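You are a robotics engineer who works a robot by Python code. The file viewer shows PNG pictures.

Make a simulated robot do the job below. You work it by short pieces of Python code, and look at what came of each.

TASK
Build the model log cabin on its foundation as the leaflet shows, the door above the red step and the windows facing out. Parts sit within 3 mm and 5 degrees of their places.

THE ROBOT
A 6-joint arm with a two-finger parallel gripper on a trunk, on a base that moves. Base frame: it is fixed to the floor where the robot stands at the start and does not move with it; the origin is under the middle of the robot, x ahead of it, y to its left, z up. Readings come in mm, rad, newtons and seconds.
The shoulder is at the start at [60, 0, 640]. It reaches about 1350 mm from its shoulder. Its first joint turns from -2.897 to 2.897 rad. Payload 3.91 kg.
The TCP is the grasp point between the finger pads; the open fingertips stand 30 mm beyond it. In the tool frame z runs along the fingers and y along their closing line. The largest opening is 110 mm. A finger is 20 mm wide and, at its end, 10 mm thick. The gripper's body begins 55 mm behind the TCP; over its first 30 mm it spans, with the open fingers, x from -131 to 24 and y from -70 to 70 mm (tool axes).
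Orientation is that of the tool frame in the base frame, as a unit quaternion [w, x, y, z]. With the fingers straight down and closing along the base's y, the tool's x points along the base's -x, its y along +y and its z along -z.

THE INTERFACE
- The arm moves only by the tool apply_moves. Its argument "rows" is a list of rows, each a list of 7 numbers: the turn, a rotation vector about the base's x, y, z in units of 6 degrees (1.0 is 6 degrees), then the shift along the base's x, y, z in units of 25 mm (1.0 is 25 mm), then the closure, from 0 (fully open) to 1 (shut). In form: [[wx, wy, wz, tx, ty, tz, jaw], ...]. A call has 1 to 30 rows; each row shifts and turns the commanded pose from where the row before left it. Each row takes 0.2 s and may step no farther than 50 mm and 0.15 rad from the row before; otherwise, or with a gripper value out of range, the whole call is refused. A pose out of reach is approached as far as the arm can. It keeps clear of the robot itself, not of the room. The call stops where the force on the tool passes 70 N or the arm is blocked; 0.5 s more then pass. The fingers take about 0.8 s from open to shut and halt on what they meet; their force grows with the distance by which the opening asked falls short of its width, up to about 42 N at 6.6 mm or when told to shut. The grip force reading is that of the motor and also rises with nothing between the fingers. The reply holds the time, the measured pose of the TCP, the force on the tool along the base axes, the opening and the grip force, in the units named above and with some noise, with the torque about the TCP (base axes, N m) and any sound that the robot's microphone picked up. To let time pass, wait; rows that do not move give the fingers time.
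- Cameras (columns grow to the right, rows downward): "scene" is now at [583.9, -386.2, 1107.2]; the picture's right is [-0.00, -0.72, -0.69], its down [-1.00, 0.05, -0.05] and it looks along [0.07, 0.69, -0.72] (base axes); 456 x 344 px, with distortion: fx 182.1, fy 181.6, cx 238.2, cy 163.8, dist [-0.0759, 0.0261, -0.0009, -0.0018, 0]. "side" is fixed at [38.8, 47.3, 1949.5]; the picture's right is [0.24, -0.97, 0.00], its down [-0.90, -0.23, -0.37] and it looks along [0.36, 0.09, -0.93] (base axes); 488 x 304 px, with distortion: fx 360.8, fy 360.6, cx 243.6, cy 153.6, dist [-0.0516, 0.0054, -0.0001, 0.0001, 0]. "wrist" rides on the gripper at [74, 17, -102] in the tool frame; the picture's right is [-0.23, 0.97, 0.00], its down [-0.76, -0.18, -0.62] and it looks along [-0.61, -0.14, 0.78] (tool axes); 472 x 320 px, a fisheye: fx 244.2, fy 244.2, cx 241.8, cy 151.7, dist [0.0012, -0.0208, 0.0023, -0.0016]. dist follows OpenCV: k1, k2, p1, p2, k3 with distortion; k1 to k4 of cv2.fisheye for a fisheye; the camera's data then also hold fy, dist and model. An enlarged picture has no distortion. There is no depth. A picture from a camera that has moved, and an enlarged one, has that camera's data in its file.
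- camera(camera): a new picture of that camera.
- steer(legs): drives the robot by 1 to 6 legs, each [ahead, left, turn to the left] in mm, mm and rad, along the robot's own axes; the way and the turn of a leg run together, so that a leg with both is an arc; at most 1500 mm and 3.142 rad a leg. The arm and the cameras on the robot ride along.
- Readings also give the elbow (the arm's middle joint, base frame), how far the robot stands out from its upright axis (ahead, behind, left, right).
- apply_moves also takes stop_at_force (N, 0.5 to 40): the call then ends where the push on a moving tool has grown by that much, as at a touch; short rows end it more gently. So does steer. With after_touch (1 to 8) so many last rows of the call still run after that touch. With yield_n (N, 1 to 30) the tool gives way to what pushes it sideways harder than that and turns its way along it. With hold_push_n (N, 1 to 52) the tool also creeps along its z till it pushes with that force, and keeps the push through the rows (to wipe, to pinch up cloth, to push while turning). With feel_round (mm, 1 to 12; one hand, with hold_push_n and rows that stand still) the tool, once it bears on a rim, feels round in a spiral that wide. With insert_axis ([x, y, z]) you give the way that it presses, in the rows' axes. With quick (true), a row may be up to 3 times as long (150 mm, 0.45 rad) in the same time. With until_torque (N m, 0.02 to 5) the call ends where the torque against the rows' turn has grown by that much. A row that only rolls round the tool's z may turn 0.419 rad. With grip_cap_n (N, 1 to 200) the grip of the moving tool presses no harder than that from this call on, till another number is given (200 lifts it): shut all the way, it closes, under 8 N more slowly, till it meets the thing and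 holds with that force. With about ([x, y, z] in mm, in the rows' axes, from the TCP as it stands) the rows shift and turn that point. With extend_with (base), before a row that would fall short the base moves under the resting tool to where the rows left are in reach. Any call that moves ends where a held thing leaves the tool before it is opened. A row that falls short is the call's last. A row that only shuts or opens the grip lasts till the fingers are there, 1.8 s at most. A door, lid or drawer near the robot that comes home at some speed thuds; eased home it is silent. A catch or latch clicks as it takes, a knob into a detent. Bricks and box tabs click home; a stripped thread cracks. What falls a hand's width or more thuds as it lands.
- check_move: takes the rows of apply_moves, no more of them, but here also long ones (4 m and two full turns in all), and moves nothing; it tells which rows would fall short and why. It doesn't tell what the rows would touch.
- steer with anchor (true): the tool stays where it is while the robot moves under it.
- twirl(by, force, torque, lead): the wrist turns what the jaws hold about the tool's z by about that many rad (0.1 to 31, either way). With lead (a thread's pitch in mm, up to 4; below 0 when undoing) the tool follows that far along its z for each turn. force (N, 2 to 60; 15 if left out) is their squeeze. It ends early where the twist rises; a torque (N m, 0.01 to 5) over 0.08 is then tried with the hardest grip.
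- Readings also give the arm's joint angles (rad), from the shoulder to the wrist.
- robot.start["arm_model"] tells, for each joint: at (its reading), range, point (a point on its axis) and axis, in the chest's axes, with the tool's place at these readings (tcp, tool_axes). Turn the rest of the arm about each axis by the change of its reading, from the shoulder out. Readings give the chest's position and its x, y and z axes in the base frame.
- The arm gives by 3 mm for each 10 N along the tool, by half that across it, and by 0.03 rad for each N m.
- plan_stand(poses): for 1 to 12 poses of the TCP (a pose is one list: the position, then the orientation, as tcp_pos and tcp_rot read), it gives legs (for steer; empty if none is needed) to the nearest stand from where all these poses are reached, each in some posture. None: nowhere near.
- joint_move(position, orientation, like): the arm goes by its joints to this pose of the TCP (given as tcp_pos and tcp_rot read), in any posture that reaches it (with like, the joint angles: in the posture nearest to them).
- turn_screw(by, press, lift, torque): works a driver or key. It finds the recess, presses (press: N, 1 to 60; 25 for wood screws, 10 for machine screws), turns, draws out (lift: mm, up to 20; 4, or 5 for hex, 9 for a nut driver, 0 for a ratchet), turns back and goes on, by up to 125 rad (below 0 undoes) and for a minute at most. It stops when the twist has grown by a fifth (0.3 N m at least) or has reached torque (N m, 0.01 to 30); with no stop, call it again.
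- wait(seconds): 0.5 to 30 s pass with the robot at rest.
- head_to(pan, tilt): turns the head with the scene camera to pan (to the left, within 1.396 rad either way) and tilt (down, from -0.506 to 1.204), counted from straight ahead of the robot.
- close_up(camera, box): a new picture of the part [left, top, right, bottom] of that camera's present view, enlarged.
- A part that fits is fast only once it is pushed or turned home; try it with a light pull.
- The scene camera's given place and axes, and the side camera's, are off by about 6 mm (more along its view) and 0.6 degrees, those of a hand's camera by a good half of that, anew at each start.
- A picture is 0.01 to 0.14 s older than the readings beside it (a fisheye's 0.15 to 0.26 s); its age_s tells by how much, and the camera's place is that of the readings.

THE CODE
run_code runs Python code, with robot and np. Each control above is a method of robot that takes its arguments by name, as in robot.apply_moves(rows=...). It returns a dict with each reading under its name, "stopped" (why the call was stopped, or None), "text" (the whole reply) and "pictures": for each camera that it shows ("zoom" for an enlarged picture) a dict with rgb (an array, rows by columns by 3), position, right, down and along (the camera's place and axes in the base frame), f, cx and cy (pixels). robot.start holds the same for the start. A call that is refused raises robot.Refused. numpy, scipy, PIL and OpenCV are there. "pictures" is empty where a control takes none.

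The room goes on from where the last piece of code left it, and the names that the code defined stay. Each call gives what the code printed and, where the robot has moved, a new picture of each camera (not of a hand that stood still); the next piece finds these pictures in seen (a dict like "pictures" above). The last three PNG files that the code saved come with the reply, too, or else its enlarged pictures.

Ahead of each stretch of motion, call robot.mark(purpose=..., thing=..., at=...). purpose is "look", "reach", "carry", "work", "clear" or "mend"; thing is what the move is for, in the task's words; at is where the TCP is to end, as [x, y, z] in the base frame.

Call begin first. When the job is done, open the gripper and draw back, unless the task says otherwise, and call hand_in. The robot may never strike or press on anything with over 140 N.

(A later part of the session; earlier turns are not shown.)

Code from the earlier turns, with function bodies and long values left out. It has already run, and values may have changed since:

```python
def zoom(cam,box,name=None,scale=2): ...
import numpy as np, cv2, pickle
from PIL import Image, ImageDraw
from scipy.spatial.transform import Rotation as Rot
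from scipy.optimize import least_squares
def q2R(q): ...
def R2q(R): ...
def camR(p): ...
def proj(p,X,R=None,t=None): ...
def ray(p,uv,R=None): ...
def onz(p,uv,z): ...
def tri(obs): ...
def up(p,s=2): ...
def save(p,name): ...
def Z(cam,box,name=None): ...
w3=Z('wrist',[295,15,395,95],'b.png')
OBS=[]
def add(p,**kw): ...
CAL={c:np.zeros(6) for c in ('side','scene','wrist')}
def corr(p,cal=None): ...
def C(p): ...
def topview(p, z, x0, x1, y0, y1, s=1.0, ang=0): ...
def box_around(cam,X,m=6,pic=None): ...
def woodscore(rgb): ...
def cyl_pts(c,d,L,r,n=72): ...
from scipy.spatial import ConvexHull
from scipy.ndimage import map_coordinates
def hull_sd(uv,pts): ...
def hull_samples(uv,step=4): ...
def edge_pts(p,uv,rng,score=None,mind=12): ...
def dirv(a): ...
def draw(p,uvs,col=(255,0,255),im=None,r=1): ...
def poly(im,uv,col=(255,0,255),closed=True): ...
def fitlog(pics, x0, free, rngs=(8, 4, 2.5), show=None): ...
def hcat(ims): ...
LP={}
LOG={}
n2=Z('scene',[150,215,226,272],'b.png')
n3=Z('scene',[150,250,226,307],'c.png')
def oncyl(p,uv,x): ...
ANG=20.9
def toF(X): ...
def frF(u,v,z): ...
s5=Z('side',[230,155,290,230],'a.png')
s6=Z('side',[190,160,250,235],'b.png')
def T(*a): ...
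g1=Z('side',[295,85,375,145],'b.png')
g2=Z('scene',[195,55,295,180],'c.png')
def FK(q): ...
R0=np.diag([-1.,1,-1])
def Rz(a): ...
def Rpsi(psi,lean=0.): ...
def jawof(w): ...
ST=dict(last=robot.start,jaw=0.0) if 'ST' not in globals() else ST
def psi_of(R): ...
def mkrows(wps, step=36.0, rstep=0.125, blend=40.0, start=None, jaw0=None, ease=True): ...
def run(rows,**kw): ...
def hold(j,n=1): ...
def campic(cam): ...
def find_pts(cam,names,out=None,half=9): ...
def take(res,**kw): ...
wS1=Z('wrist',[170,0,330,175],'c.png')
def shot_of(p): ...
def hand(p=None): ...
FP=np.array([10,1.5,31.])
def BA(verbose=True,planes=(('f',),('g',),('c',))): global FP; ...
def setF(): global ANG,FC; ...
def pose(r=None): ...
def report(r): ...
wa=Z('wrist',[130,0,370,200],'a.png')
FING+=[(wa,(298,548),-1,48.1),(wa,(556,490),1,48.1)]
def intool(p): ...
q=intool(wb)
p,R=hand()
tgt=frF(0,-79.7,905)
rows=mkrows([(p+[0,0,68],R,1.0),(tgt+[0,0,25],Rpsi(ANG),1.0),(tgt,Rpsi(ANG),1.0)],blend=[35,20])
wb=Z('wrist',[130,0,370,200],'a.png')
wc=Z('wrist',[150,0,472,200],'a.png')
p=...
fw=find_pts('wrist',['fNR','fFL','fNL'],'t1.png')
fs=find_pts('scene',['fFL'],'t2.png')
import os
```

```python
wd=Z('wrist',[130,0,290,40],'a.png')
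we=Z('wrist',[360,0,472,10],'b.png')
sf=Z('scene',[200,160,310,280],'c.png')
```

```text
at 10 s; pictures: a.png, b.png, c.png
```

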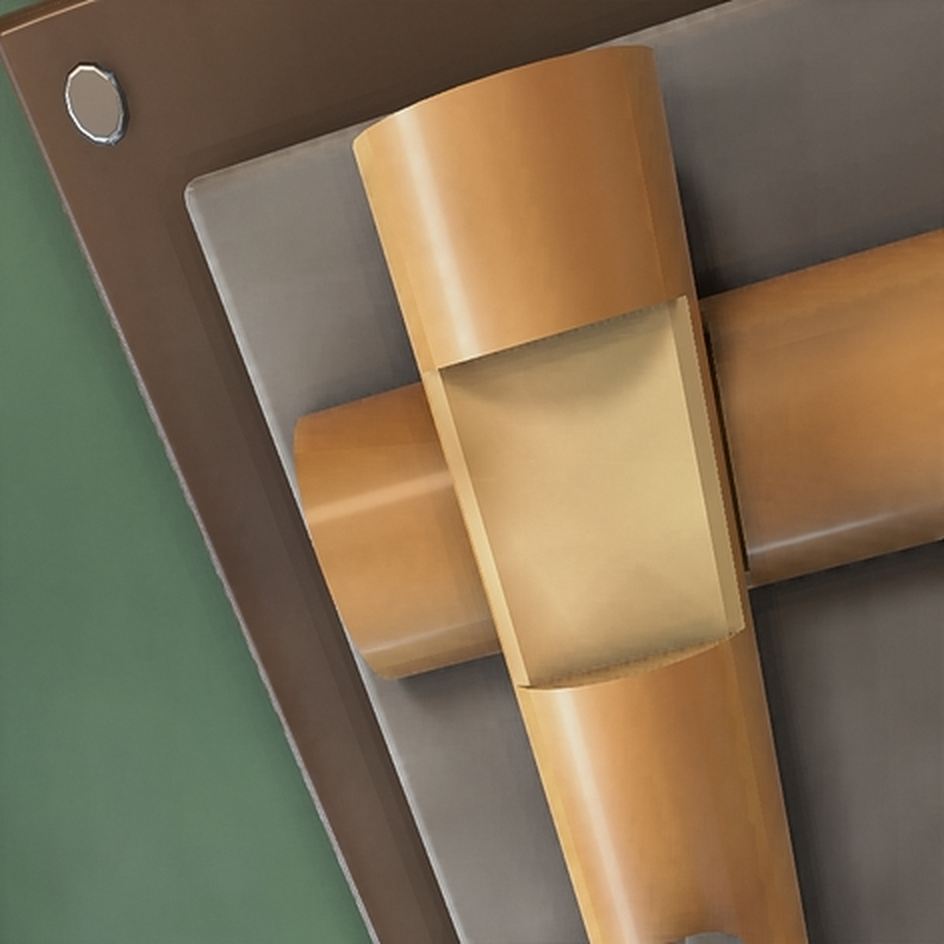

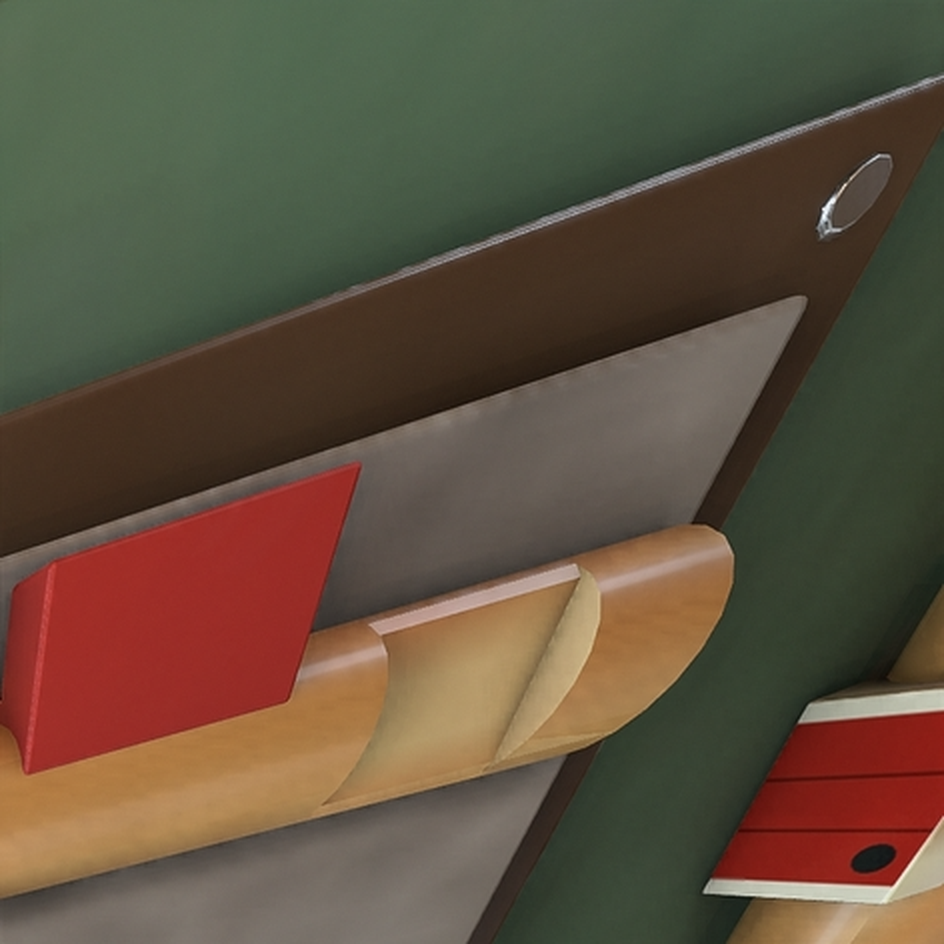

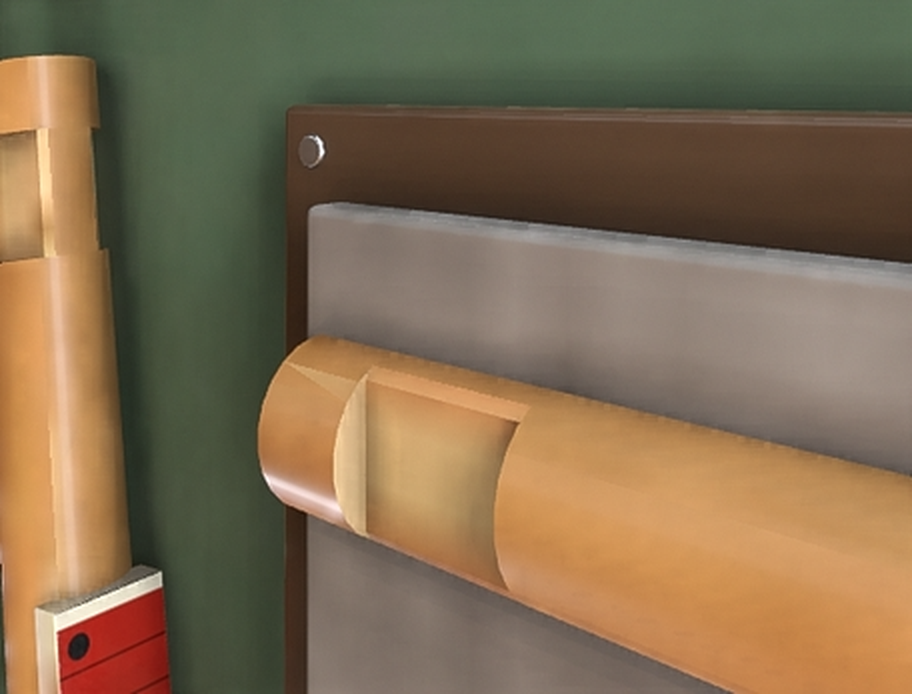

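```python
SH={}   # shot id -> dict(t,R,err)
def shot_id(p):
    if p['cam']=='side': return None
    if p['cam']=='wrist': t,R=hand(p)
    else:
        d={k:np.linalg.norm(p['position']-(v['t']+v['R']@np.array([-116,66.3,-61.5])))  if 'sp' not in v else np.linalg.norm(p['position']-v['sp']) for k,v in SH.items()}
        k=min(d,key=d.get); return k if d[k]<2 else None
    for k,v in SH.items():
        if np.linalg.norm(v['t']-t)<.25 and np.abs(v['R']-R).max()<.002: return k
    k=len(SH); SH[k]=dict(t=t,R=R,e=np.zeros(6)); return k
for p in (w3,wS1,wa,wb0:=wc): print(shot_id(p))
def corr(p,cal=None,e=None):
    cal=CAL if cal is None else cal
    c=cal[p['cam']]; R=camR(p); R2=R@Rot.from_rotvec(c[:3]).as_matrix(); t=p['position']+R@c[3:]
    if p['cam']!='side' and not p.get('rel'):
        k=shot_id(p)
        if k is not None:
            e=SH[k]['e'] if e is None else e; dR=Rot.from_rotvec(e[:3]).as_matrix(); o=SH[k]['t']
            R2=dR@R2; t=o+dR@(t-o)+e[3:]
    return R2,t
def intool(p):
    t,R=hand(p) if p['cam']=='wrist' else hand()
    F_=R0@R.T; q=dict(p); q['position']=F_@(p['position']-t); q['rel']=True
    for k in ('right','down','along'): q[k]=F_@p[k]
    return q
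add(wd,fNR=(94,102)); add(we,fNL=(860,193),sNR=(52,562),sNL=(361,463),sFR=(27,773),sFL=(291,701))
take(fs,fFL=(110,132)); take(fw,fFL=(151,124))
add(s5,sFL=(197,476),sFR=(311,462),sNR=(319,530),sNL=(204,543),fFR=(586,45),fNR=(665.5,534)); add(s6,fFL=(298,74.5),fNL=(337.5,573.5))
add(n3,sFL=(231,383),sFR=(302,385),sNR=(316,501),sNL=(241,495),fNR=(700,554))
add(n2,fFL=(116,190),fFR=(528,10))
add(g1,gFL=(160,149),gFR=(690,92),gNL=(243,538),gNR=(797,475)); add(g2,gNL=(319,653),gNR=(696,423),gFR=(546,62))
for i in sorted([6,7],reverse=True): print('drop',OBS[i][0]); OBS.pop(i)
def BA(verbose=True,planes=(('f',),('g',),('c',),('s',))):
    global FP
    names=sorted(set(o[0] for o in OBS)); cams=['side','scene','wrist']
    pre=[(n,p,uv,camR(p),shot_id(p)) for n,p,uv in OBS]; shots=sorted(set(k[4] for k in pre if k[4] is not None)); ns=len(shots)
    X0=[]
    for n in names:
        ob=[(C(p),uv) for m,p,uv in OBS if m==n]
        X0.append(tri(ob)[0] if len(ob)>1 else onz(ob[0][0],ob[0][1],832))
    x0=np.concatenate([np.concatenate([CAL[c] for c in cams]),FP,np.concatenate([SH[k]['e'] for k in shots]),np.ravel(X0)]); o=21+6*ns
    pf=[(p,uv,s,w,camR(p),hand(p)) for p,uv,s,w in FING]
    def res(x):
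        cal={c:x[6*i:6*i+6] for i,c in enumerate(cams)}; P=dict(zip(names,x[o:].reshape(-1,3))); r=[]; fp=x[18:21]
        E=dict(zip(shots,x[21:o].reshape(-1,6))); ER={k:Rot.from_rotvec(e[:3]).as_matrix() for k,e in E.items()}
        dR={c:Rot.from_rotvec(cal[c][:3]).as_matrix() for c in cams}
        for n,p,uv,R_,k in pre:
            c=p['cam']; R=R_@dR[c]; t=p['position']+R_@cal[c][3:]
            if k is not None: R=ER[k]@R; t=SH[k]['t']+ER[k]@(t-SH[k]['t'])+E[k][3:]
            d=np.linalg.norm(P[n]-t)
            r+=list((proj(p,P[n],R,t)[0]-uv)/p['f']*(d if p.get('model') else ((P[n]-t)@R[:,2])**2/d)/0.25)
        for p,uv,s,w,R_,(ht,hR) in pf:
            R=R_@dR['wrist']; t=p['position']+R_@cal['wrist'][3:]; X=ht+hR@np.array([fp[0],s*(w/2+fp[1]),fp[2]])
            r+=list((proj(p,X,R,t)[0]-uv)/p['f']*140/0.2)
        r+=list((fp-[10,1.5,30.5])/[.7,1,1.5])
        for c in cams:
            s=(0.0105,6.) if c!='wrist' else (0.006,3.5)
            r+=list(cal[c][:3]/s[0])+list(cal[c][3:]/s[1])
        for e in E.values(): r+=list(e[:3]/0.003)+list(e[3:]/0.9)
        for pl in planes:
            zs=np.array([P[n][2] for n in names if n[0] in pl and len(n)==3]); r+=list((zs-zs.mean())/0.15)
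        a,b,c_,d=[P[k] for k in ('fNR','fNL','fFL','fFR')]
        r+=list((a+c_-b-d)[:2]/.1)+[(np.linalg.norm(a-c_)-np.linalg.norm(b-d))/.1]
        return np.array(r)
    s=least_squares(res,x0,x_scale=np.r_[np.tile([.001]*3+[1]*3,3),1,1,1,np.tile([.001]*3+[1]*3,ns),np.ones(3*len(names))],loss='soft_l1',f_scale=2.,max_nfev=30)
    for i,c in enumerate(cams): CAL[c]=s.x[6*i:6*i+6]
    for k,e in zip(shots,s.x[21:o].reshape(-1,6)): SH[k]['e']=e
    P=dict(zip(names,s.x[o:].reshape(-1,3))); FP=s.x[18:21]
    if verbose:
        for i,c in enumerate(cams): print(c,np.degrees(CAL[c][:3]).round(2).tolist(),CAL[c][3:])
        for k in shots: print('shot',k,SH[k]['t'],SH[k]['e'][:3]*1000,SH[k]['e'][3:])
        e=np.linalg.norm(s.fun[:2*len(OBS)].reshape(-1,2),axis=1)*.25
        print('FP',FP,'rms',np.sqrt(np.mean(e**2)).round(2),'worst',[(OBS[i][0],OBS[i][1]['cam'],int(i),float(round(e[i],2))) for i in np.argsort(-e)[:5]])
    return P
import time; t0=time.time(); P=BA(); setF(); print(time.time()-t0)
for n in P:
    if n[0] in 'fs': print(n,toF(P[n]))
```

```text
0
1
2
3
drop fNL
drop fFL
side [14.3, 5.48, -3.66] [-88.  299.2  54.8]
scene [4.43, 0.21, -7.82] [-37.2  39.2 -28.1]
wrist [-6.11, 3.24, 0.12] [-11.1  -6.  -31.1]
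shot 0 [ 468.2 -452.4 1045.8] [  0.4 -39.6   2.8] [-15.    6.9   6.1]
shot 1 [ 465.2 -227.   935.7] [  4.9 -12.8  14.1] [-1.4  0.   6.5]
shot 2 [ 468.5 -231.9  861.8] [  9.7 -19.8  14.3] [ 8.6  1.4 10. ]
shot 3 [365.6  54.9 906. ] [-40.3  14.4  12.9] [ -4.2  -7.4 -25.8]
FP [14.6  5.7 19.3] rms 2.3 worst [('gFR', 'side', 8, 8.51), ('gFR', 'side', 71, 8.1), ('fNL', 'side', 3, 5.06), ('fNL', 'side', 62, 4.88), ('fNR', 'side', 60, 4.48)]
FC [315.4 117.5   0. ] 849.8869708110684 ANG 23.889516379891077 24.07072843658901 23.960233280065882
9.297953844070435
fFL [ 96.8 119.3 850. ]
fFR [  96.5 -119.   868.7]
fNL [-96.5 119.  841.5]
fNR [ -96.8 -119.4  839.3]
sFL [-61.4  50.9 850.7]
sFR [-60.7  10.  850.9]
sNL [-86.5  51.4 850.4]
sNR [-86.4  10.3 850.4]
at 10 s; pictures: none, as the robot has not moved
```

```python
def resetcal():
    global FP
    CAL['side']=np.r_[np.radians([0.02,-0.01,0.23]),11,.7,-6.3]; CAL['scene']=np.r_[np.radians([0.25,-.14,.17]),4.4,2.7,-.9]; CAL['wrist']=np.r_[np.radians([-.27,-.22,.13]),-.1,1.5,5.5]
    FP=np.array([10.1,1,30.4])
    for k in SH: SH[k]['e']=np.zeros(6)
resetcal()
for n in sorted(set(o[0] for o in OBS)):
    ob=[(C(p),uv) for m,p,uv in OBS if m==n]
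    if len(ob)>1: print(n,*tri(ob),[(p['cam'][:2],shot_id(p)) for m,p,uv in OBS if m==n])
for p in (wd,we,wc): print(hand(p)[0],p['f'],p['cx'],p['cy'],p['along'].round(3).tolist())
print(len(SH))
```

```text
cFL [ 523.7 -296.2  829. ] [0.2 0.1 0.2] [('si', None), ('sc', 0), ('wr', 1)]
cFR [ 540.  -339.2  829. ] [0. 0.] [('sc', 0), ('wr', 0)]
cNL [ 480.8 -312.7  829.2] [0.2 0.1 0.4 0.3] [('si', None), ('wr', 0), ('wr', 1), ('wr', 2)]
cNR [ 497.1 -355.5  829.1] [0.2 0.1 0.1 0.3 0.3] [('si', None), ('sc', 0), ('wr', 0), ('wr', 1), ('wr', 2)]
fFL [386.3 283.5 830.9] [0.3 0.3 0.6 0.2 1.1 0.5 0.6] [('si', None), ('sc', 1), ('sc', 2), ('sc', 3), ('wr', 3), ('si', None), ('sc', 0)]
fFR [475.8  48.5 830.3] [0.2 0.3 0.4 0.3 0.4 0.5] [('si', None), ('sc', 0), ('sc', 1), ('sc', 2), ('si', None), ('sc', 0)]
fNL [198.3 211.4 832.1] [0.6 1.1 0.4] [('si', None), ('wr', 3), ('si', None)]
fNR [287.5 -22.8 830.2] [1.  0.1 1.7 0.7 0.5] [('si', None), ('sc', 0), ('wr', 3), ('si', None), ('sc', 0)]
gFL [  38.6   35.9 1955.1] [0. 0.] [('si', None), ('si', None)]
gFR [ 800.7 -189.5  830.3] [0.3 0.1 0.6 0.5] [('si', None), ('sc', 0), ('si', None), ('sc', 0)]
gNL [591.1 -64.3 829.6] [0.7 0.1 0.5 0.2 0.1 0.3 0.9 0.9] [('si', None), ('sc', 0), ('wr', 1), ('sc', 1), ('wr', 2), ('sc', 2), ('si', None), ('sc', 0)]
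gNR [ 659.6 -243.5  829.4] [0.3 0.2 0.1 0.2] [('si', None), ('sc', 0), ('si', None), ('sc', 0)]
sFL [262.  154.5 854. ] [1.7 1.  0.9] [('wr', 3), ('si', None), ('sc', 0)]
sFR [277.2 114.4 853.9] [1.7 1.2 0.7] [('wr', 3), ('si', None), ('sc', 0)]
sNL [238.  145.1 854.4] [1.2 0.7 0.5] [('wr', 3), ('si', None), ('sc', 0)]
sNR [253.1 105.2 853.8] [1.4 1.2 0.4] [('wr', 3), ('si', None), ('sc', 0)]
tFL [ 515.7 -314.8  894.5] [0. 0. 0.] [('si', None), ('sc', 0), ('wr', 0)]
tFR [ 521.9 -331.6  894.6] [0.1 0.2 0.3] [('si', None), ('sc', 0), ('wr', 0)]
tNL [ 498.8 -321.   894.4] [0.1 0.1 0.2] [('si', None), ('sc', 0), ('wr', 0)]
tNR [ 505.1 -337.7  894.2] [0.1 0.  0. ] [('si', None), ('sc', 0), ('wr', 0)]
[365.6  54.9 906. ] 1157.4 675.1 1217.1 [0.612, 0.085, -0.786]
[365.6  54.9 906. ] 615.0 -374.5 1318.7 [0.612, 0.085, -0.786]
[365.6  54.9 906. ] 362.0 167.7 776.5 [0.612, 0.085, -0.786]
4
at 10 s; pictures: none, as the robot has not moved
```

```python
_tri=tri
def tri(obs):
    ps=np.array([p['position'] for p,uv in obs])
    if np.ptp(ps,axis=0).max()<5: return onz(obs[0][0],obs[0][1],829.5),np.zeros(len(obs))
    return _tri(obs)
P=BA(); setF()
for n in P:
    if n[0] in 'fs': print(n,toF(P[n]))
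def toFd(p):
    q=C(p); return q
# log 1 on the foundation, from its notch corners and outline
def logmodel_pts(x,half):  # notch corner points: chamfer lower edges
    pass
x=np.r_[frF(0,-79.7,854),ANG,174.6,14.6]
for uv in [(686,296),(423,372),(745,627),(519,686)]: print(oncyl(wd,uv,x))
im=wd['rgb'].copy(); uv=proj(C(wd),cyl_pts(x[:3],dirv(ANG),174.6,14.6)); poly(im,uv[ConvexHull(uv).vertices])
uv=proj(C(wd),cyl_pts(frF(-54.6,0,839.4),dirv(ANG+90),224.6,14.6)); poly(im,uv[ConvexHull(uv).vertices],(0,255,255)); save(im,'a.png')
im=wb['rgb'].copy(); uv=proj(C(wb),cyl_pts(x[:3],dirv(ANG),174.6,14.6)); poly(im,uv[ConvexHull(uv).vertices])
uv=proj(C(wb),cyl_pts(frF(54.6,0,839.4),dirv(ANG+90),224.6,14.6)); poly(im,uv[ConvexHull(uv).vertices],(0,255,255)); save(im,'b.png')
```

```text
side [0.02, 0.25, 0.29] [ 3.6 -0.1 -7.9]
scene [0.26, -0.01, 0.28] [ 3.3  1.9 -1.1]
wrist [-0.34, -0.11, 0.21] [-0.4  1.3  5.3]
shot 0 [ 468.2 -452.4 1045.8] [-0.3  0.1  0.4] [-0.2  0.3  0.1]
shot 1 [ 465.2 -227.   935.7] [ 0.  -1.   0.5] [-0.  -0.1 -0. ]
shot 2 [ 468.5 -231.9  861.8] [0.2 0.3 1.1] [ 0.2  0.4 -0.3]
shot 3 [365.6  54.9 906. ] [-0.4 -0.7 -1.8] [ 0.1 -0.5  0.1]
FP [10.2  1.  30.3] rms 0.27 worst [('gNL', 'side', 6, 0.91), ('fFR', 'scene', 4, 0.73), ('fFL', 'scene', 53, 0.7), ('gNL', 'scene', 74, 0.69), ('gNL', 'side', 72, 0.63)]
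FC [337.2 132.1   0. ] 830.2715627573393 ANG 20.743215485009728 20.74257156877858 20.74296420062684
fFL [100.9 125.9 830.3]
fFR [ 100.9 -125.9  830.2]
fNL [-100.9  125.9  830.3]
fNR [-100.9 -125.9  830.3]
sFL [-61.8  49.3 853.1]
sFR [-61.8   6.  853.1]
sNL [-87.5  49.2 853.2]
sNR [-87.7   6.  853.1]
[-70.3  13.1   6.4]
[-70.4 -14.7   2.7]
[-40.1  13.2   6.3]
[-39.1 -14.4   2.6]
at 10 s; pictures: a.png, b.png
```

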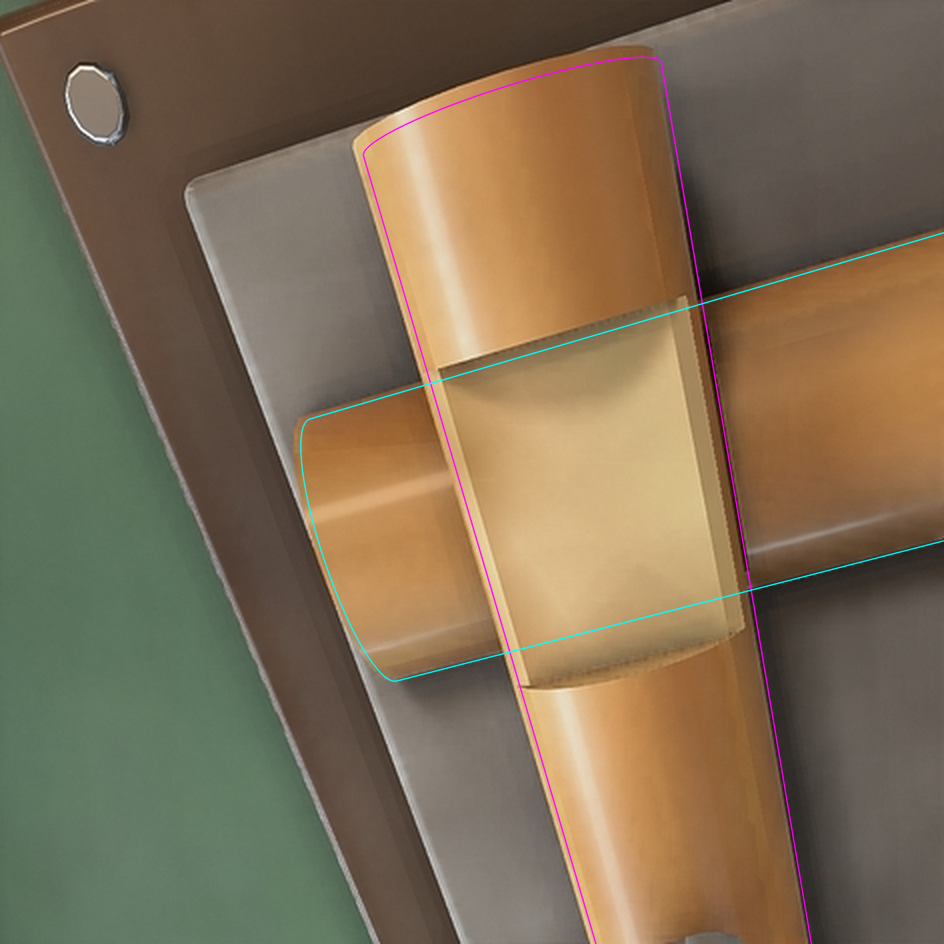

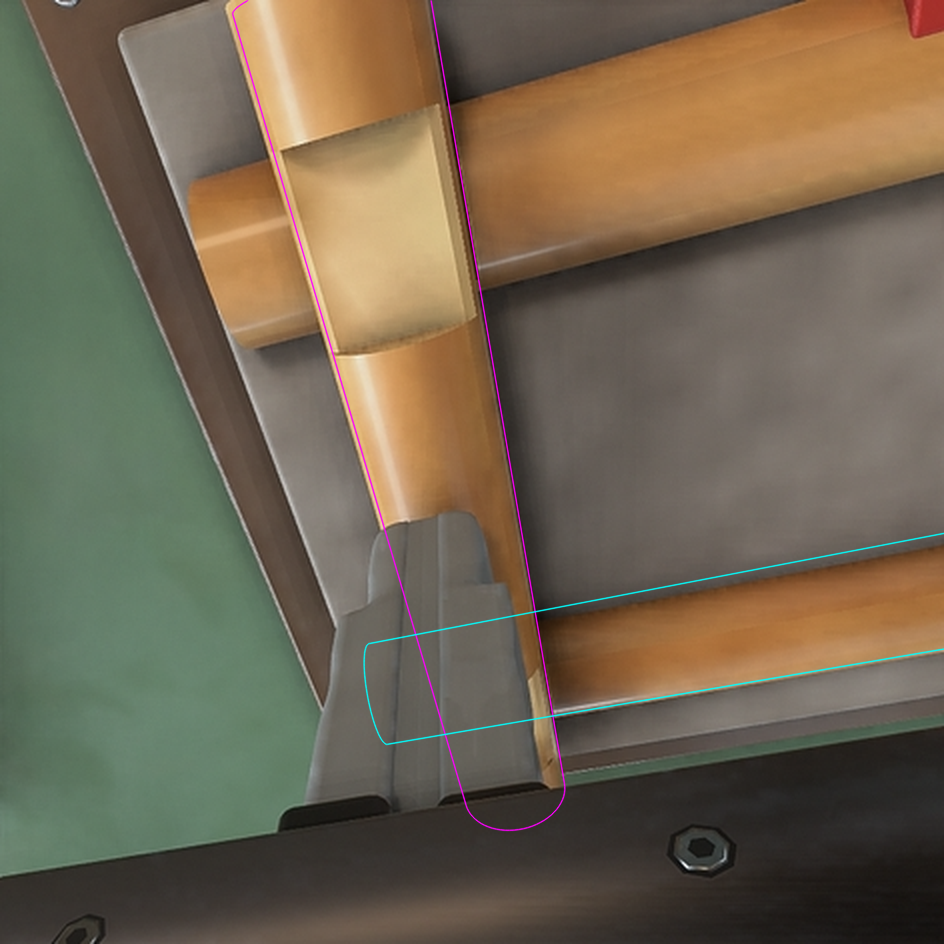

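```python
q['rel']=True
print(fitlog([q],[0,0,-23,0,174.6,14.6],[1,2,3],rngs=(2,1.5)))
def refit():
    for n in LOG:
        if n in DONE: continue
        x=LOG[n].copy(); x[4]=175 if x[4]<200 else 225; x[5]=14.6
        x=fitlog(LP[n],x,[0,1,2,3],rngs=(8,5))[0]
        r=fitlog(LP[n],x,range(6),rngs=(3,2.5)); LOG[n]=r[0]; print(n,r[0].round(1).tolist(),toF(r[0][:3]),round(r[1],2),r[2])
DONE=set(); refit(); DONE.add('S1')
```

```text
(array([  0. ,   0.1, -23.5,   0.1, 174.6,  14.6,   0. ]), np.float64(0.02654466681750669), [294])
S1 [469.4, -231.5, 836.4, -6.8, 176.0, 14.7, 0.0] [  -5.1 -386.9  836.4] 0.06 [278, 315]
S2 [675.1, 72.3, 836.3, -1.8, 175.9, 14.7, 0.0] [ 294.8 -175.6  836.3] 0.09 [272, 223]
WA [430.8, -114.3, 836.6, -3.6, 176.0, 14.6, 0.0] [   0.2 -263.7  836.6] 0.14 [249, 305]
WB [577.0, 147.9, 836.3, 12.2, 175.7, 14.7, 0.0] [229.8 -70.2 836.3] 0.07 [243, 196]
L1 [679.7, -285.5, 836.1, 18.5, 225.5, 14.8, 0.0] [ 172.4 -511.9  836.1] 0.12 [313, 294]
L2 [817.9, -111.6, 836.5, 111.5, 225.9, 14.6, 0.0] [ 363.2 -398.2  836.5] 0.07 [410, 241]
D1 [271.8, 326.1, 836.8, 29.8, 226.0, 14.7, 0.0] [  7.6 204.5 836.8] 0.11 [263, 165]
at 10 s; pictures: none, as the robot has not moved
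```

```python
p,R=hand(); x=LOG['S2']; tgt=np.array([x[0],x[1],900.])
robot.mark(purpose='reach',thing='second short log',at=[x[0],x[1],853.5])
rows=mkrows([(p+[30,0,35],Rpsi(19),jawof(15)),(tgt+[-20,0,40],Rpsi(x[3]),jawof(54)),(tgt,Rpsi(x[3]),jawof(54))],blend=[30,35])
print(len(rows),robot.check_move(rows=rows)['text'])
r=run(rows)
def look_log(x,out='a.png',free=(0,1,3),pad=8):
    X=cyl_pts(np.array(x[:3]),dirv(x[3]),x[4]+10,x[5]+4); b=box_around('wrist',X,pad); b[3]=min(b[3],200)
    w=Z('wrist',b); f=fitlog([w],x,free,rngs=(6,3,2),show=out); print('fit',f[0].round(2).tolist(),round(f[1],3),f[2]); return w,f[0]
w,xf=look_log(np.r_[x[:2],836.4,x[3],175.3,14.62])
```

```text
12 every row is in reach
t 13.0 tcp [675.5  73.7 897.8] read [675.0, 73.9, 897.4] F [ 295.7 -174.5  897.8] psi -1.59 z-axis [   -3.     2. -1000.] 
   w 54.2 gf 0.0 f [0.7, 0.6, -1.0] tq [0.01, 0.02, -0.02] stop None q [-0.12, 0.06, 0.0, 1.82, 0.0, 1.26, 0.14]
fit [671.54, 75.7, 836.4, -1.73, 175.3, 14.62, 0.0] 0.258 [469]
at 13 s; pictures: scene, wrist, side, a.png
```

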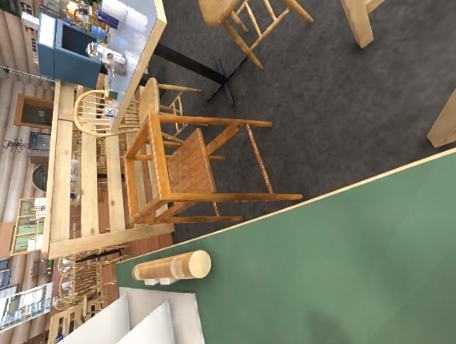

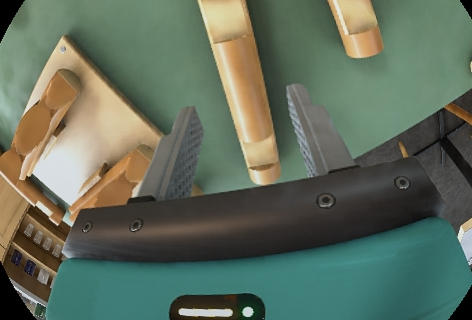

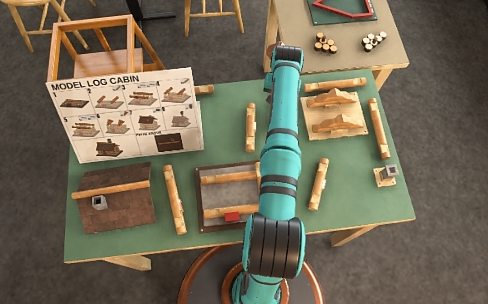

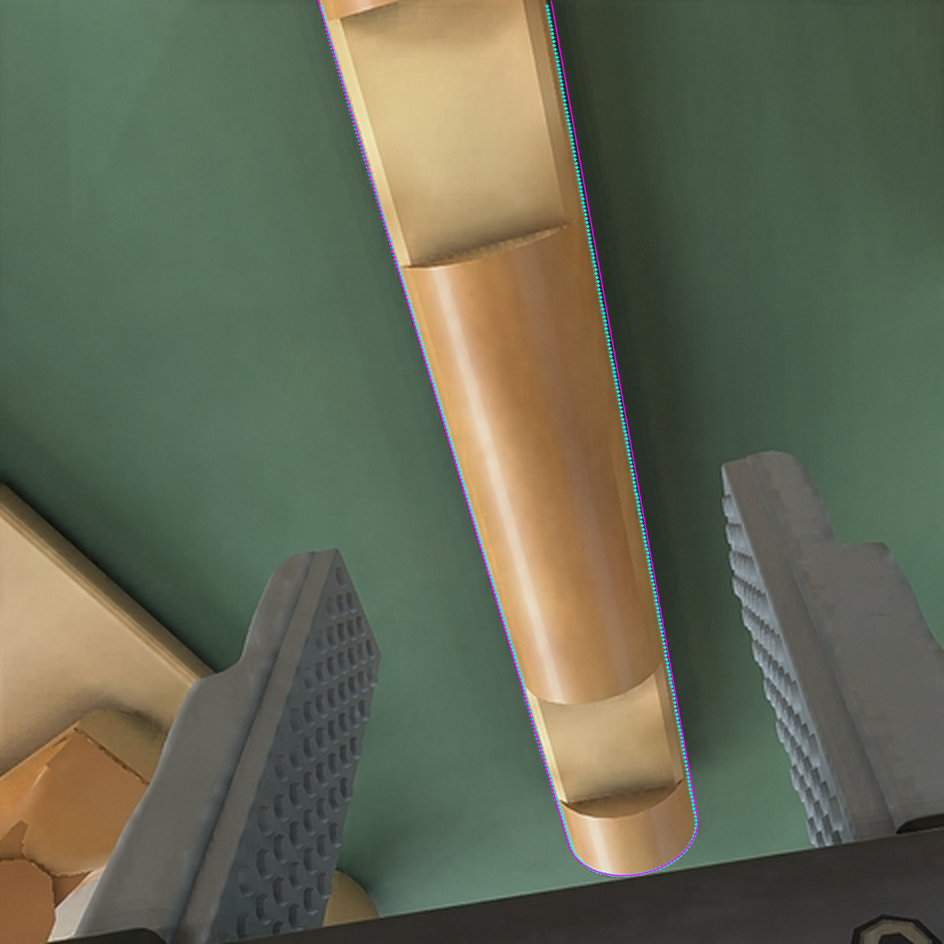

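```python
lib5=r'''
RL=14.6
def log_frame(x):
    # x=(cx,cy,cz,yaw,L,r,pitch,roll)
    R=Rot.from_euler('ZYX',[x[3],-x[6],x[7]],degrees=True).as_matrix(); return x[:3],R
def log_edges(x,o,notch=True):
    c,R=log_frame(x); L=x[4]; r=x[5]; ol=R.T@(o-c); E=[]  # (point,tangent,kind)
    half=55. if L<200 else 80.
    rho=np.hypot(ol[1],ol[2]); a0=np.arctan2(ol[1],ol[2]); da=np.arccos(min(r/rho,1))
    for sg in (-1,1):
        a=a0+sg*da
        for s in np.arange(-L/2+2,L/2-1,1.5):
            if abs(abs(s)-half)<16.5 and abs(np.cos(a))>.33: continue
            E.append(([s,r*np.sin(a),r*np.cos(a)],[1,0,0],0))
    for s,kind in ((-L/2,1),(L/2,1),(-half-15.1,2),(-half+15.1,2),(half-15.1,2),(half+15.1,2)):
        if kind==2 and not notch: continue
        for a in np.radians(np.arange(-180,180,4.) if kind==1 else np.arange(-48,49,4.)):
            n=np.array([0,np.sin(a),np.cos(a)]); X=np.array([s,0,0])+r*n; v=ol-X; v/=np.linalg.norm(v)
            if n@v>.2 or (kind==1 and v[0]*np.sign(s)>.1 and n@v<-.2): E.append((X,[0,np.cos(a),-np.sin(a)],kind))
    if notch:
        for sc in (-half,half):
            for sg in (-1,1):
                X0=np.array([0,sg*13.55,5.45])
                if (ol-X0)@np.array([0,sg*.93,.37])<.15*np.linalg.norm(ol-X0): continue
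                for s in np.arange(-12,13,2.): E.append((X0+[sc+s,0,0],[1,0,0],3))
    return np.array([e[0] for e in E],float),np.array([e[1] for e in E],float),np.array([e[2] for e in E])
def fit_edges(pics,x0,free,model,frame,rngs=(4,2,1.2,.8),show=None,keep=None,prior=None):
    x=np.array(x0,float); free=list(free); ps=[C(p) for p in pics]
    ims=[cv2.GaussianBlur(p['rgb'].astype(np.float32),(0,0),1.2) for p in ps]
    for rg in rngs:
        M=[]
        for p,im in zip(ps,ims):
            Xl,Tl,kd=model(x,p['position']); c,R=frame(x); X=Xl@R.T+c
            u=proj(p,X); t=proj(p,X+Tl@R.T*.5)-u; t/=np.linalg.norm(t,axis=1)[:,None]+1e-9; n=np.stack([t[:,1],-t[:,0]],1)
            z=(X-p['position'])@camR(p)[:,2]; sc=z/p['f']; H,W=im.shape[:2]; m=[]
            for i in range(len(X)):
                if z[i]<10 or (keep is not None and not keep(p,Xl[i],u[i],kd[i])): continue
                k=max(rg/sc[i],4); ts=np.arange(-k,k+.01,.5); q=u[i]+ts[:,None]*n[i]
                if q[:,0].min()<3 or q[:,1].min()<3 or q[:,0].max()>W-4 or q[:,1].max()>H-4: continue
                v=sum(np.stack([map_coordinates(im[...,ch],[q[:,1]+w*t[i,1],q[:,0]+w*t[i,0]],order=1) for ch in range(3)],1) for w in (-2,0,2))/3
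                g=np.linalg.norm(v[4:]-v[:-4],axis=1); j=np.argmax(g)
                if g[j]<7 or j in (0,len(g)-1): continue
                den=g[j-1]-2*g[j]+g[j+1]; dj=.5*(g[j-1]-g[j+1])/den if den<0 else 0
                m.append((i,u[i]+(ts[j+2]+.5*dj)*n[i]))
            I=np.array([a[0] for a in m],int); M.append((Xl[I],np.array([a[1] for a in m]).reshape(-1,2),n[I],sc[I],kd[I]))
        def res(y):
            z=x.copy(); z[free]=y; c,R=frame(z)
            r=[((proj(p,m[0]@R.T+c)-m[1])*m[2]).sum(1)*m[3] for p,m in zip(ps,M) if len(m[0])]
            if prior: r.append(np.array([(z[k]-v[0])/v[1]*.1 for k,v in prior.items()]))
            return np.concatenate(r)
        s=least_squares(res,x[free],loss='cauchy',f_scale=max(rg/6,.12)); x[free]=s.x
    if show:
        out=[]
        for p,m in zip(ps,M):
            c,R=frame(x); im=draw(p,m[1],(0,255,255),r=2) if len(m[1]) else p['rgb'].copy(); draw(p,proj(p,model(x,p['position'])[0]@R.T+c),im=im); out.append(im)
        save(hcat(out),show)
    kd=np.concatenate([m[4] for m in M]); e=np.abs(s.fun[:len(kd)])
    return x,{int(k):(int((kd==k).sum()),round(float(np.median(e[kd==k])),2)) for k in np.unique(kd)}
def fitlog2(pics,x0,free=(0,1,2,3,7),**kw):
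    x=np.r_[x0,np.zeros(8-len(x0))]; return fit_edges(pics,x,free,log_edges,log_frame,**kw)
'''
exec(lib5); open('lib5.py','w').write(lib5)
w=Z('wrist',[130,0,330,130]); w2=Z('wrist',[170,0,330,190])
xf=fitlog([w2],xf,[0,1,2,3],rngs=(3,2))[0]; print(xf)
xf,e=fitlog2([w,w2],xf,show='a.png'); print(xf,e)
print(fitlog2([w,w2],xf,free=(0,1,2,3,5,6,7)))
fw=find_pts('wrist',['gNL','gFL','gNR'],'b.png')
d2=Z('scene',[115,225,225,305],'c.png')
```

```text
[675.7  75.1 832.5  -1.6 175.3  14.6   0. ]
[676.7  75.  831.7  -1.6 175.3  14.6   0.   -0.5] {0: (429, 0.05), 1: (48, 0.06), 2: (155, 0.17), 3: (71, 0.34)}
(array([  676.6,    75. ,   831.9,    -1.6,   175.3, -1063.4,    -0.3,    -0.1]), {0: (429, 0.04), 1: (47, 0.16), 2: (152, 0.08), 3: (71, 0.29)})
at 13 s; pictures: a.png, b.png, c.png
```

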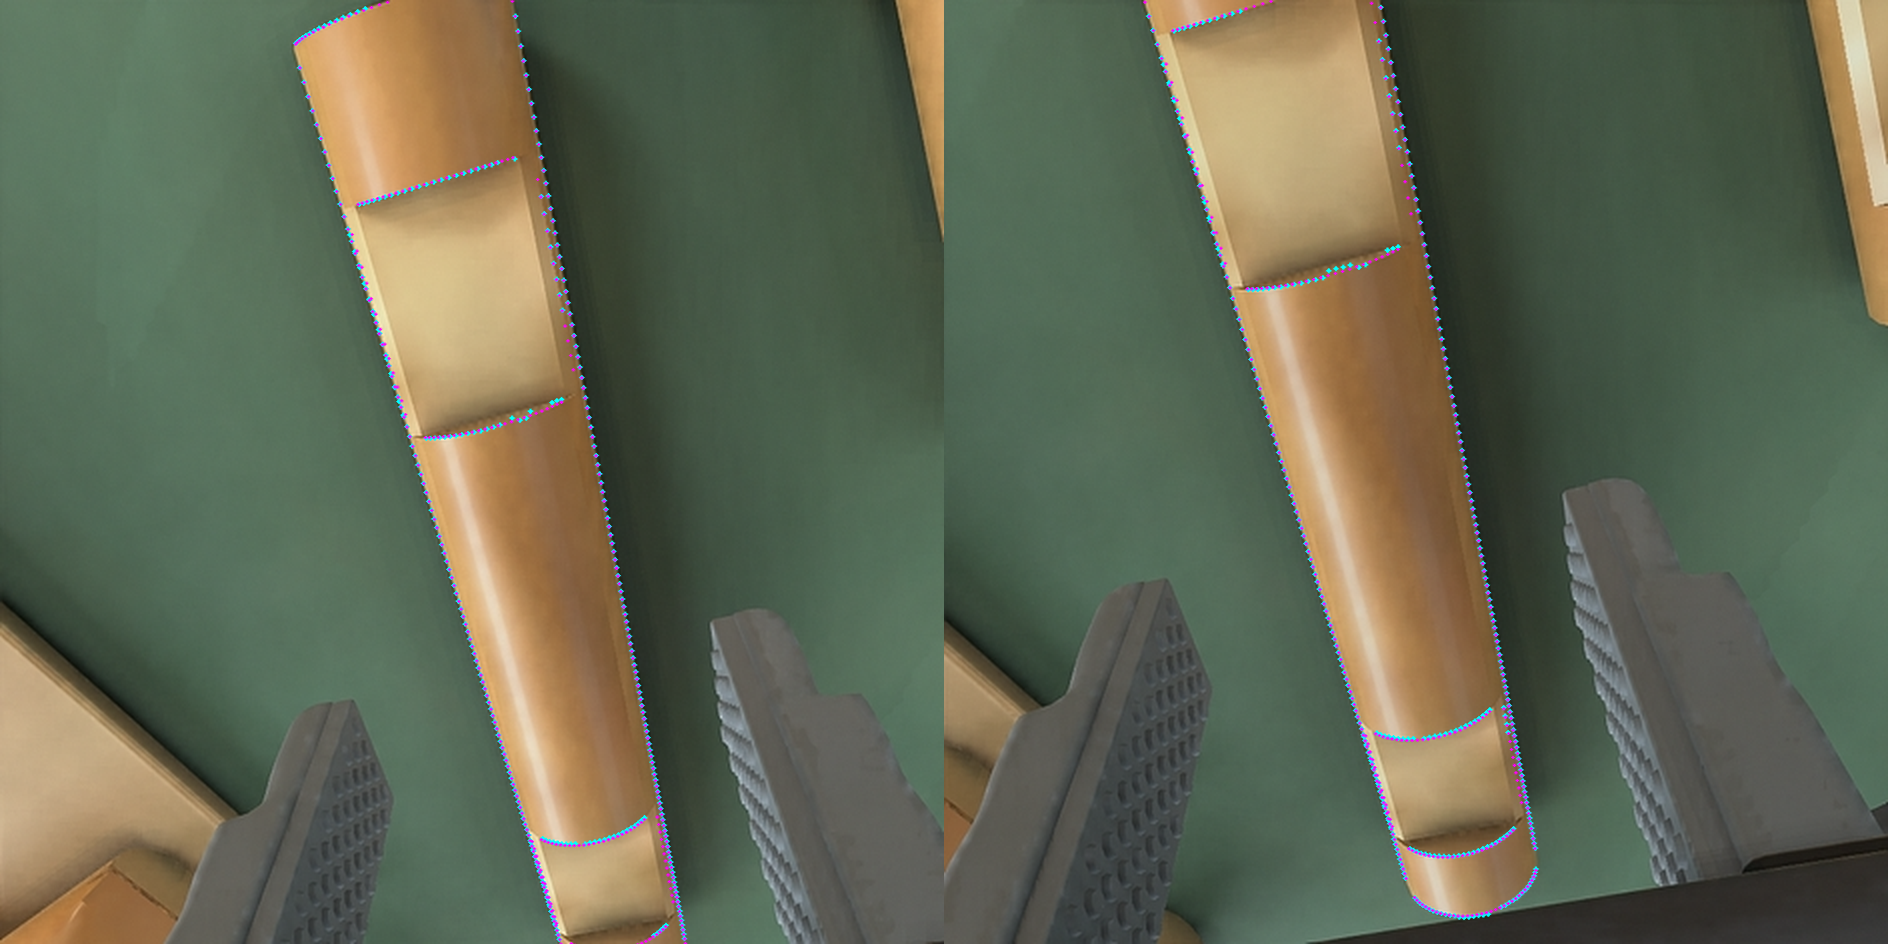

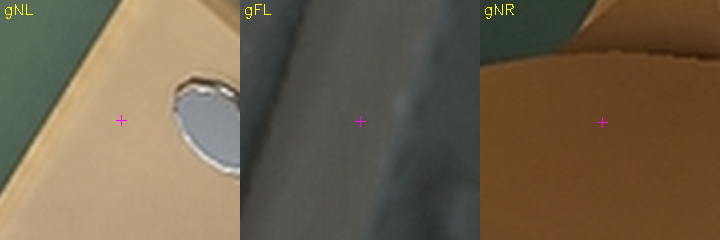

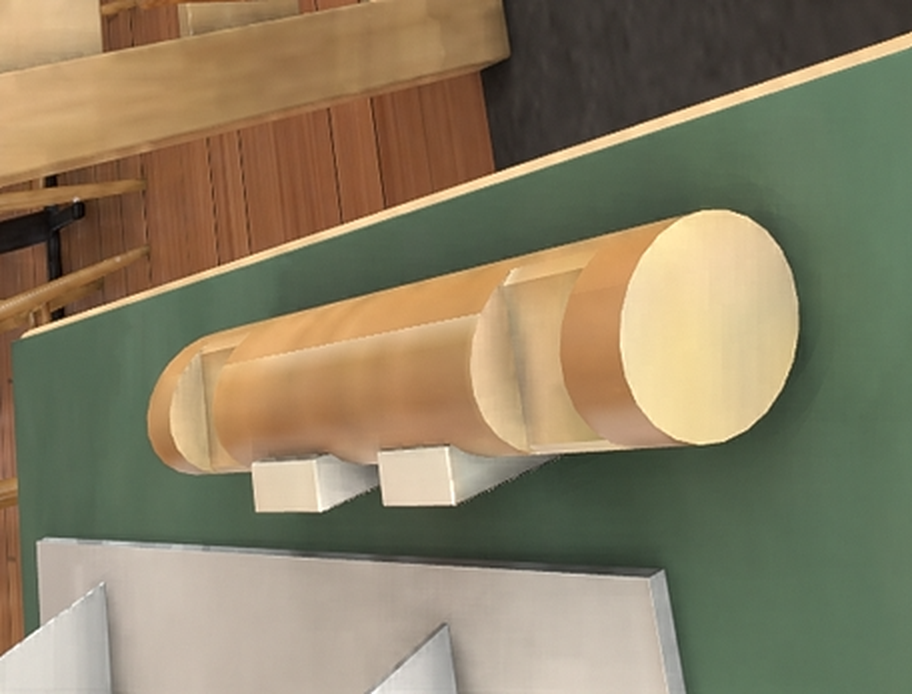

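```python
r=robot.wait(seconds=0.5); ST['last']=r; report(r)
w=Z('wrist',[130,0,330,130]); w2=Z('wrist',[170,0,330,190])
xf,e=fitlog2([w,w2],xf); print(xf,e)
fw=find_pts('wrist',['gNL'],'b.png')
```

```text
t 13.5 tcp [675.4  73.7 898.1] read [674.8, 73.9, 897.7] F [ 295.6 -174.5  898.1] psi -1.58 z-axis [   -1.     2. -1000.] 
   w 54.2 gf 0.0 f [0.1, 0.6, 0.5] tq [-0.01, 0.01, -0.01] stop None q [-0.12, 0.06, 0.0, 1.82, 0.0, 1.26, 0.14]
  > mean force: [-0.38, 0.34, -0.17]
[675.2  74.5 834.   -1.6 175.3  14.6   0.   -0.4] {0: (424, 0.05), 1: (42, 0.07), 2: (147, 0.15), 3: (74, 0.31)}
at 13 s; pictures: scene, wrist, side, b.png
```

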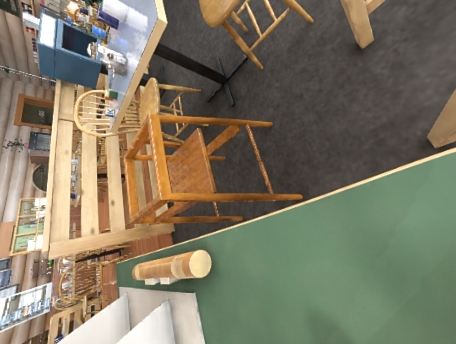

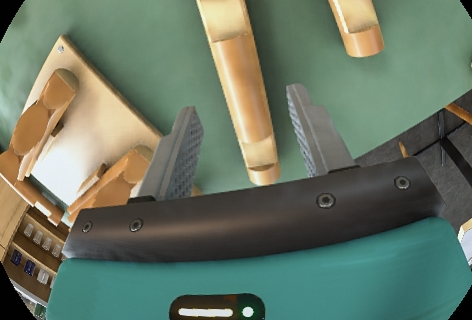

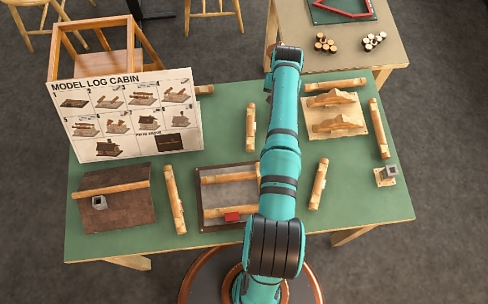

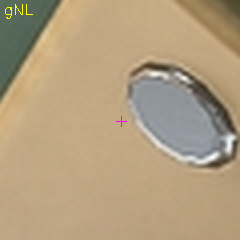

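```python
take(fw,gNL=(177,118))
def grab(tgt,R,w_in=42,cap=22,step=20):
    rows=mkrows([(np.array(tgt,float),R,jawof(w_in))],step=step)+hold(jawof(w_in-2))+hold(1.0)+hold(1.0)
    return run(rows,grip_cap_n=cap)
def inhand(L,x0=0,z0=-17.3,out='a.png',free=(0,1,2,3,6,7),y0=0,keep=None):
    ws=[intool(Z('wrist',[130,0,330,60])),intool(Z('wrist',[170,0,330,190]))]
    def kp(p,Xl,u,k):
        s=Xl[0]+x0
        if k==0 and -45<s<14: 
            return False
        return s>-52 and not (k==0 and s>0) and (keep is None or keep(Xl,k))
    x,e=fitlog2(ws,[x0,y0,z0,0,L,RL],free=free,show=out,keep=kp,prior={6:(0,1.5),7:(0,3)}); print('in hand',x.round(2).tolist(),e); return x
tgt=np.r_[xf[:2],xf[2]+17.0]
robot.mark(purpose='reach',thing='second short log',at=tgt.tolist())
r=grab(tgt,Rpsi(xf[3]))
xh=inhand(175.3)
```

```text
t 16.0 tcp [675.   75.  853.7] read [674.6, 75.7, 851.3] F [ 295.6 -173.1  853.7] psi -1.65 z-axis [    1.    -2. -1000.] 
   w 28.2 gf 20.7 f [0.7, -0.4, 0.3] tq [0.03, -0.05, -0.02] stop None q [-0.12, 0.08, 0.0, 1.89, 0.0, 1.18, 0.15]
  > mean force: [0.34, -0.02, 0.12]
in hand [-0.28, -0.14, -17.64, -0.35, 175.3, 14.6, -0.23, 1.83] {0: (20, 0.01), 2: (62, 0.02), 3: (3, 0.07)}
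at 16 s; pictures: scene, wrist, side, a.png
```

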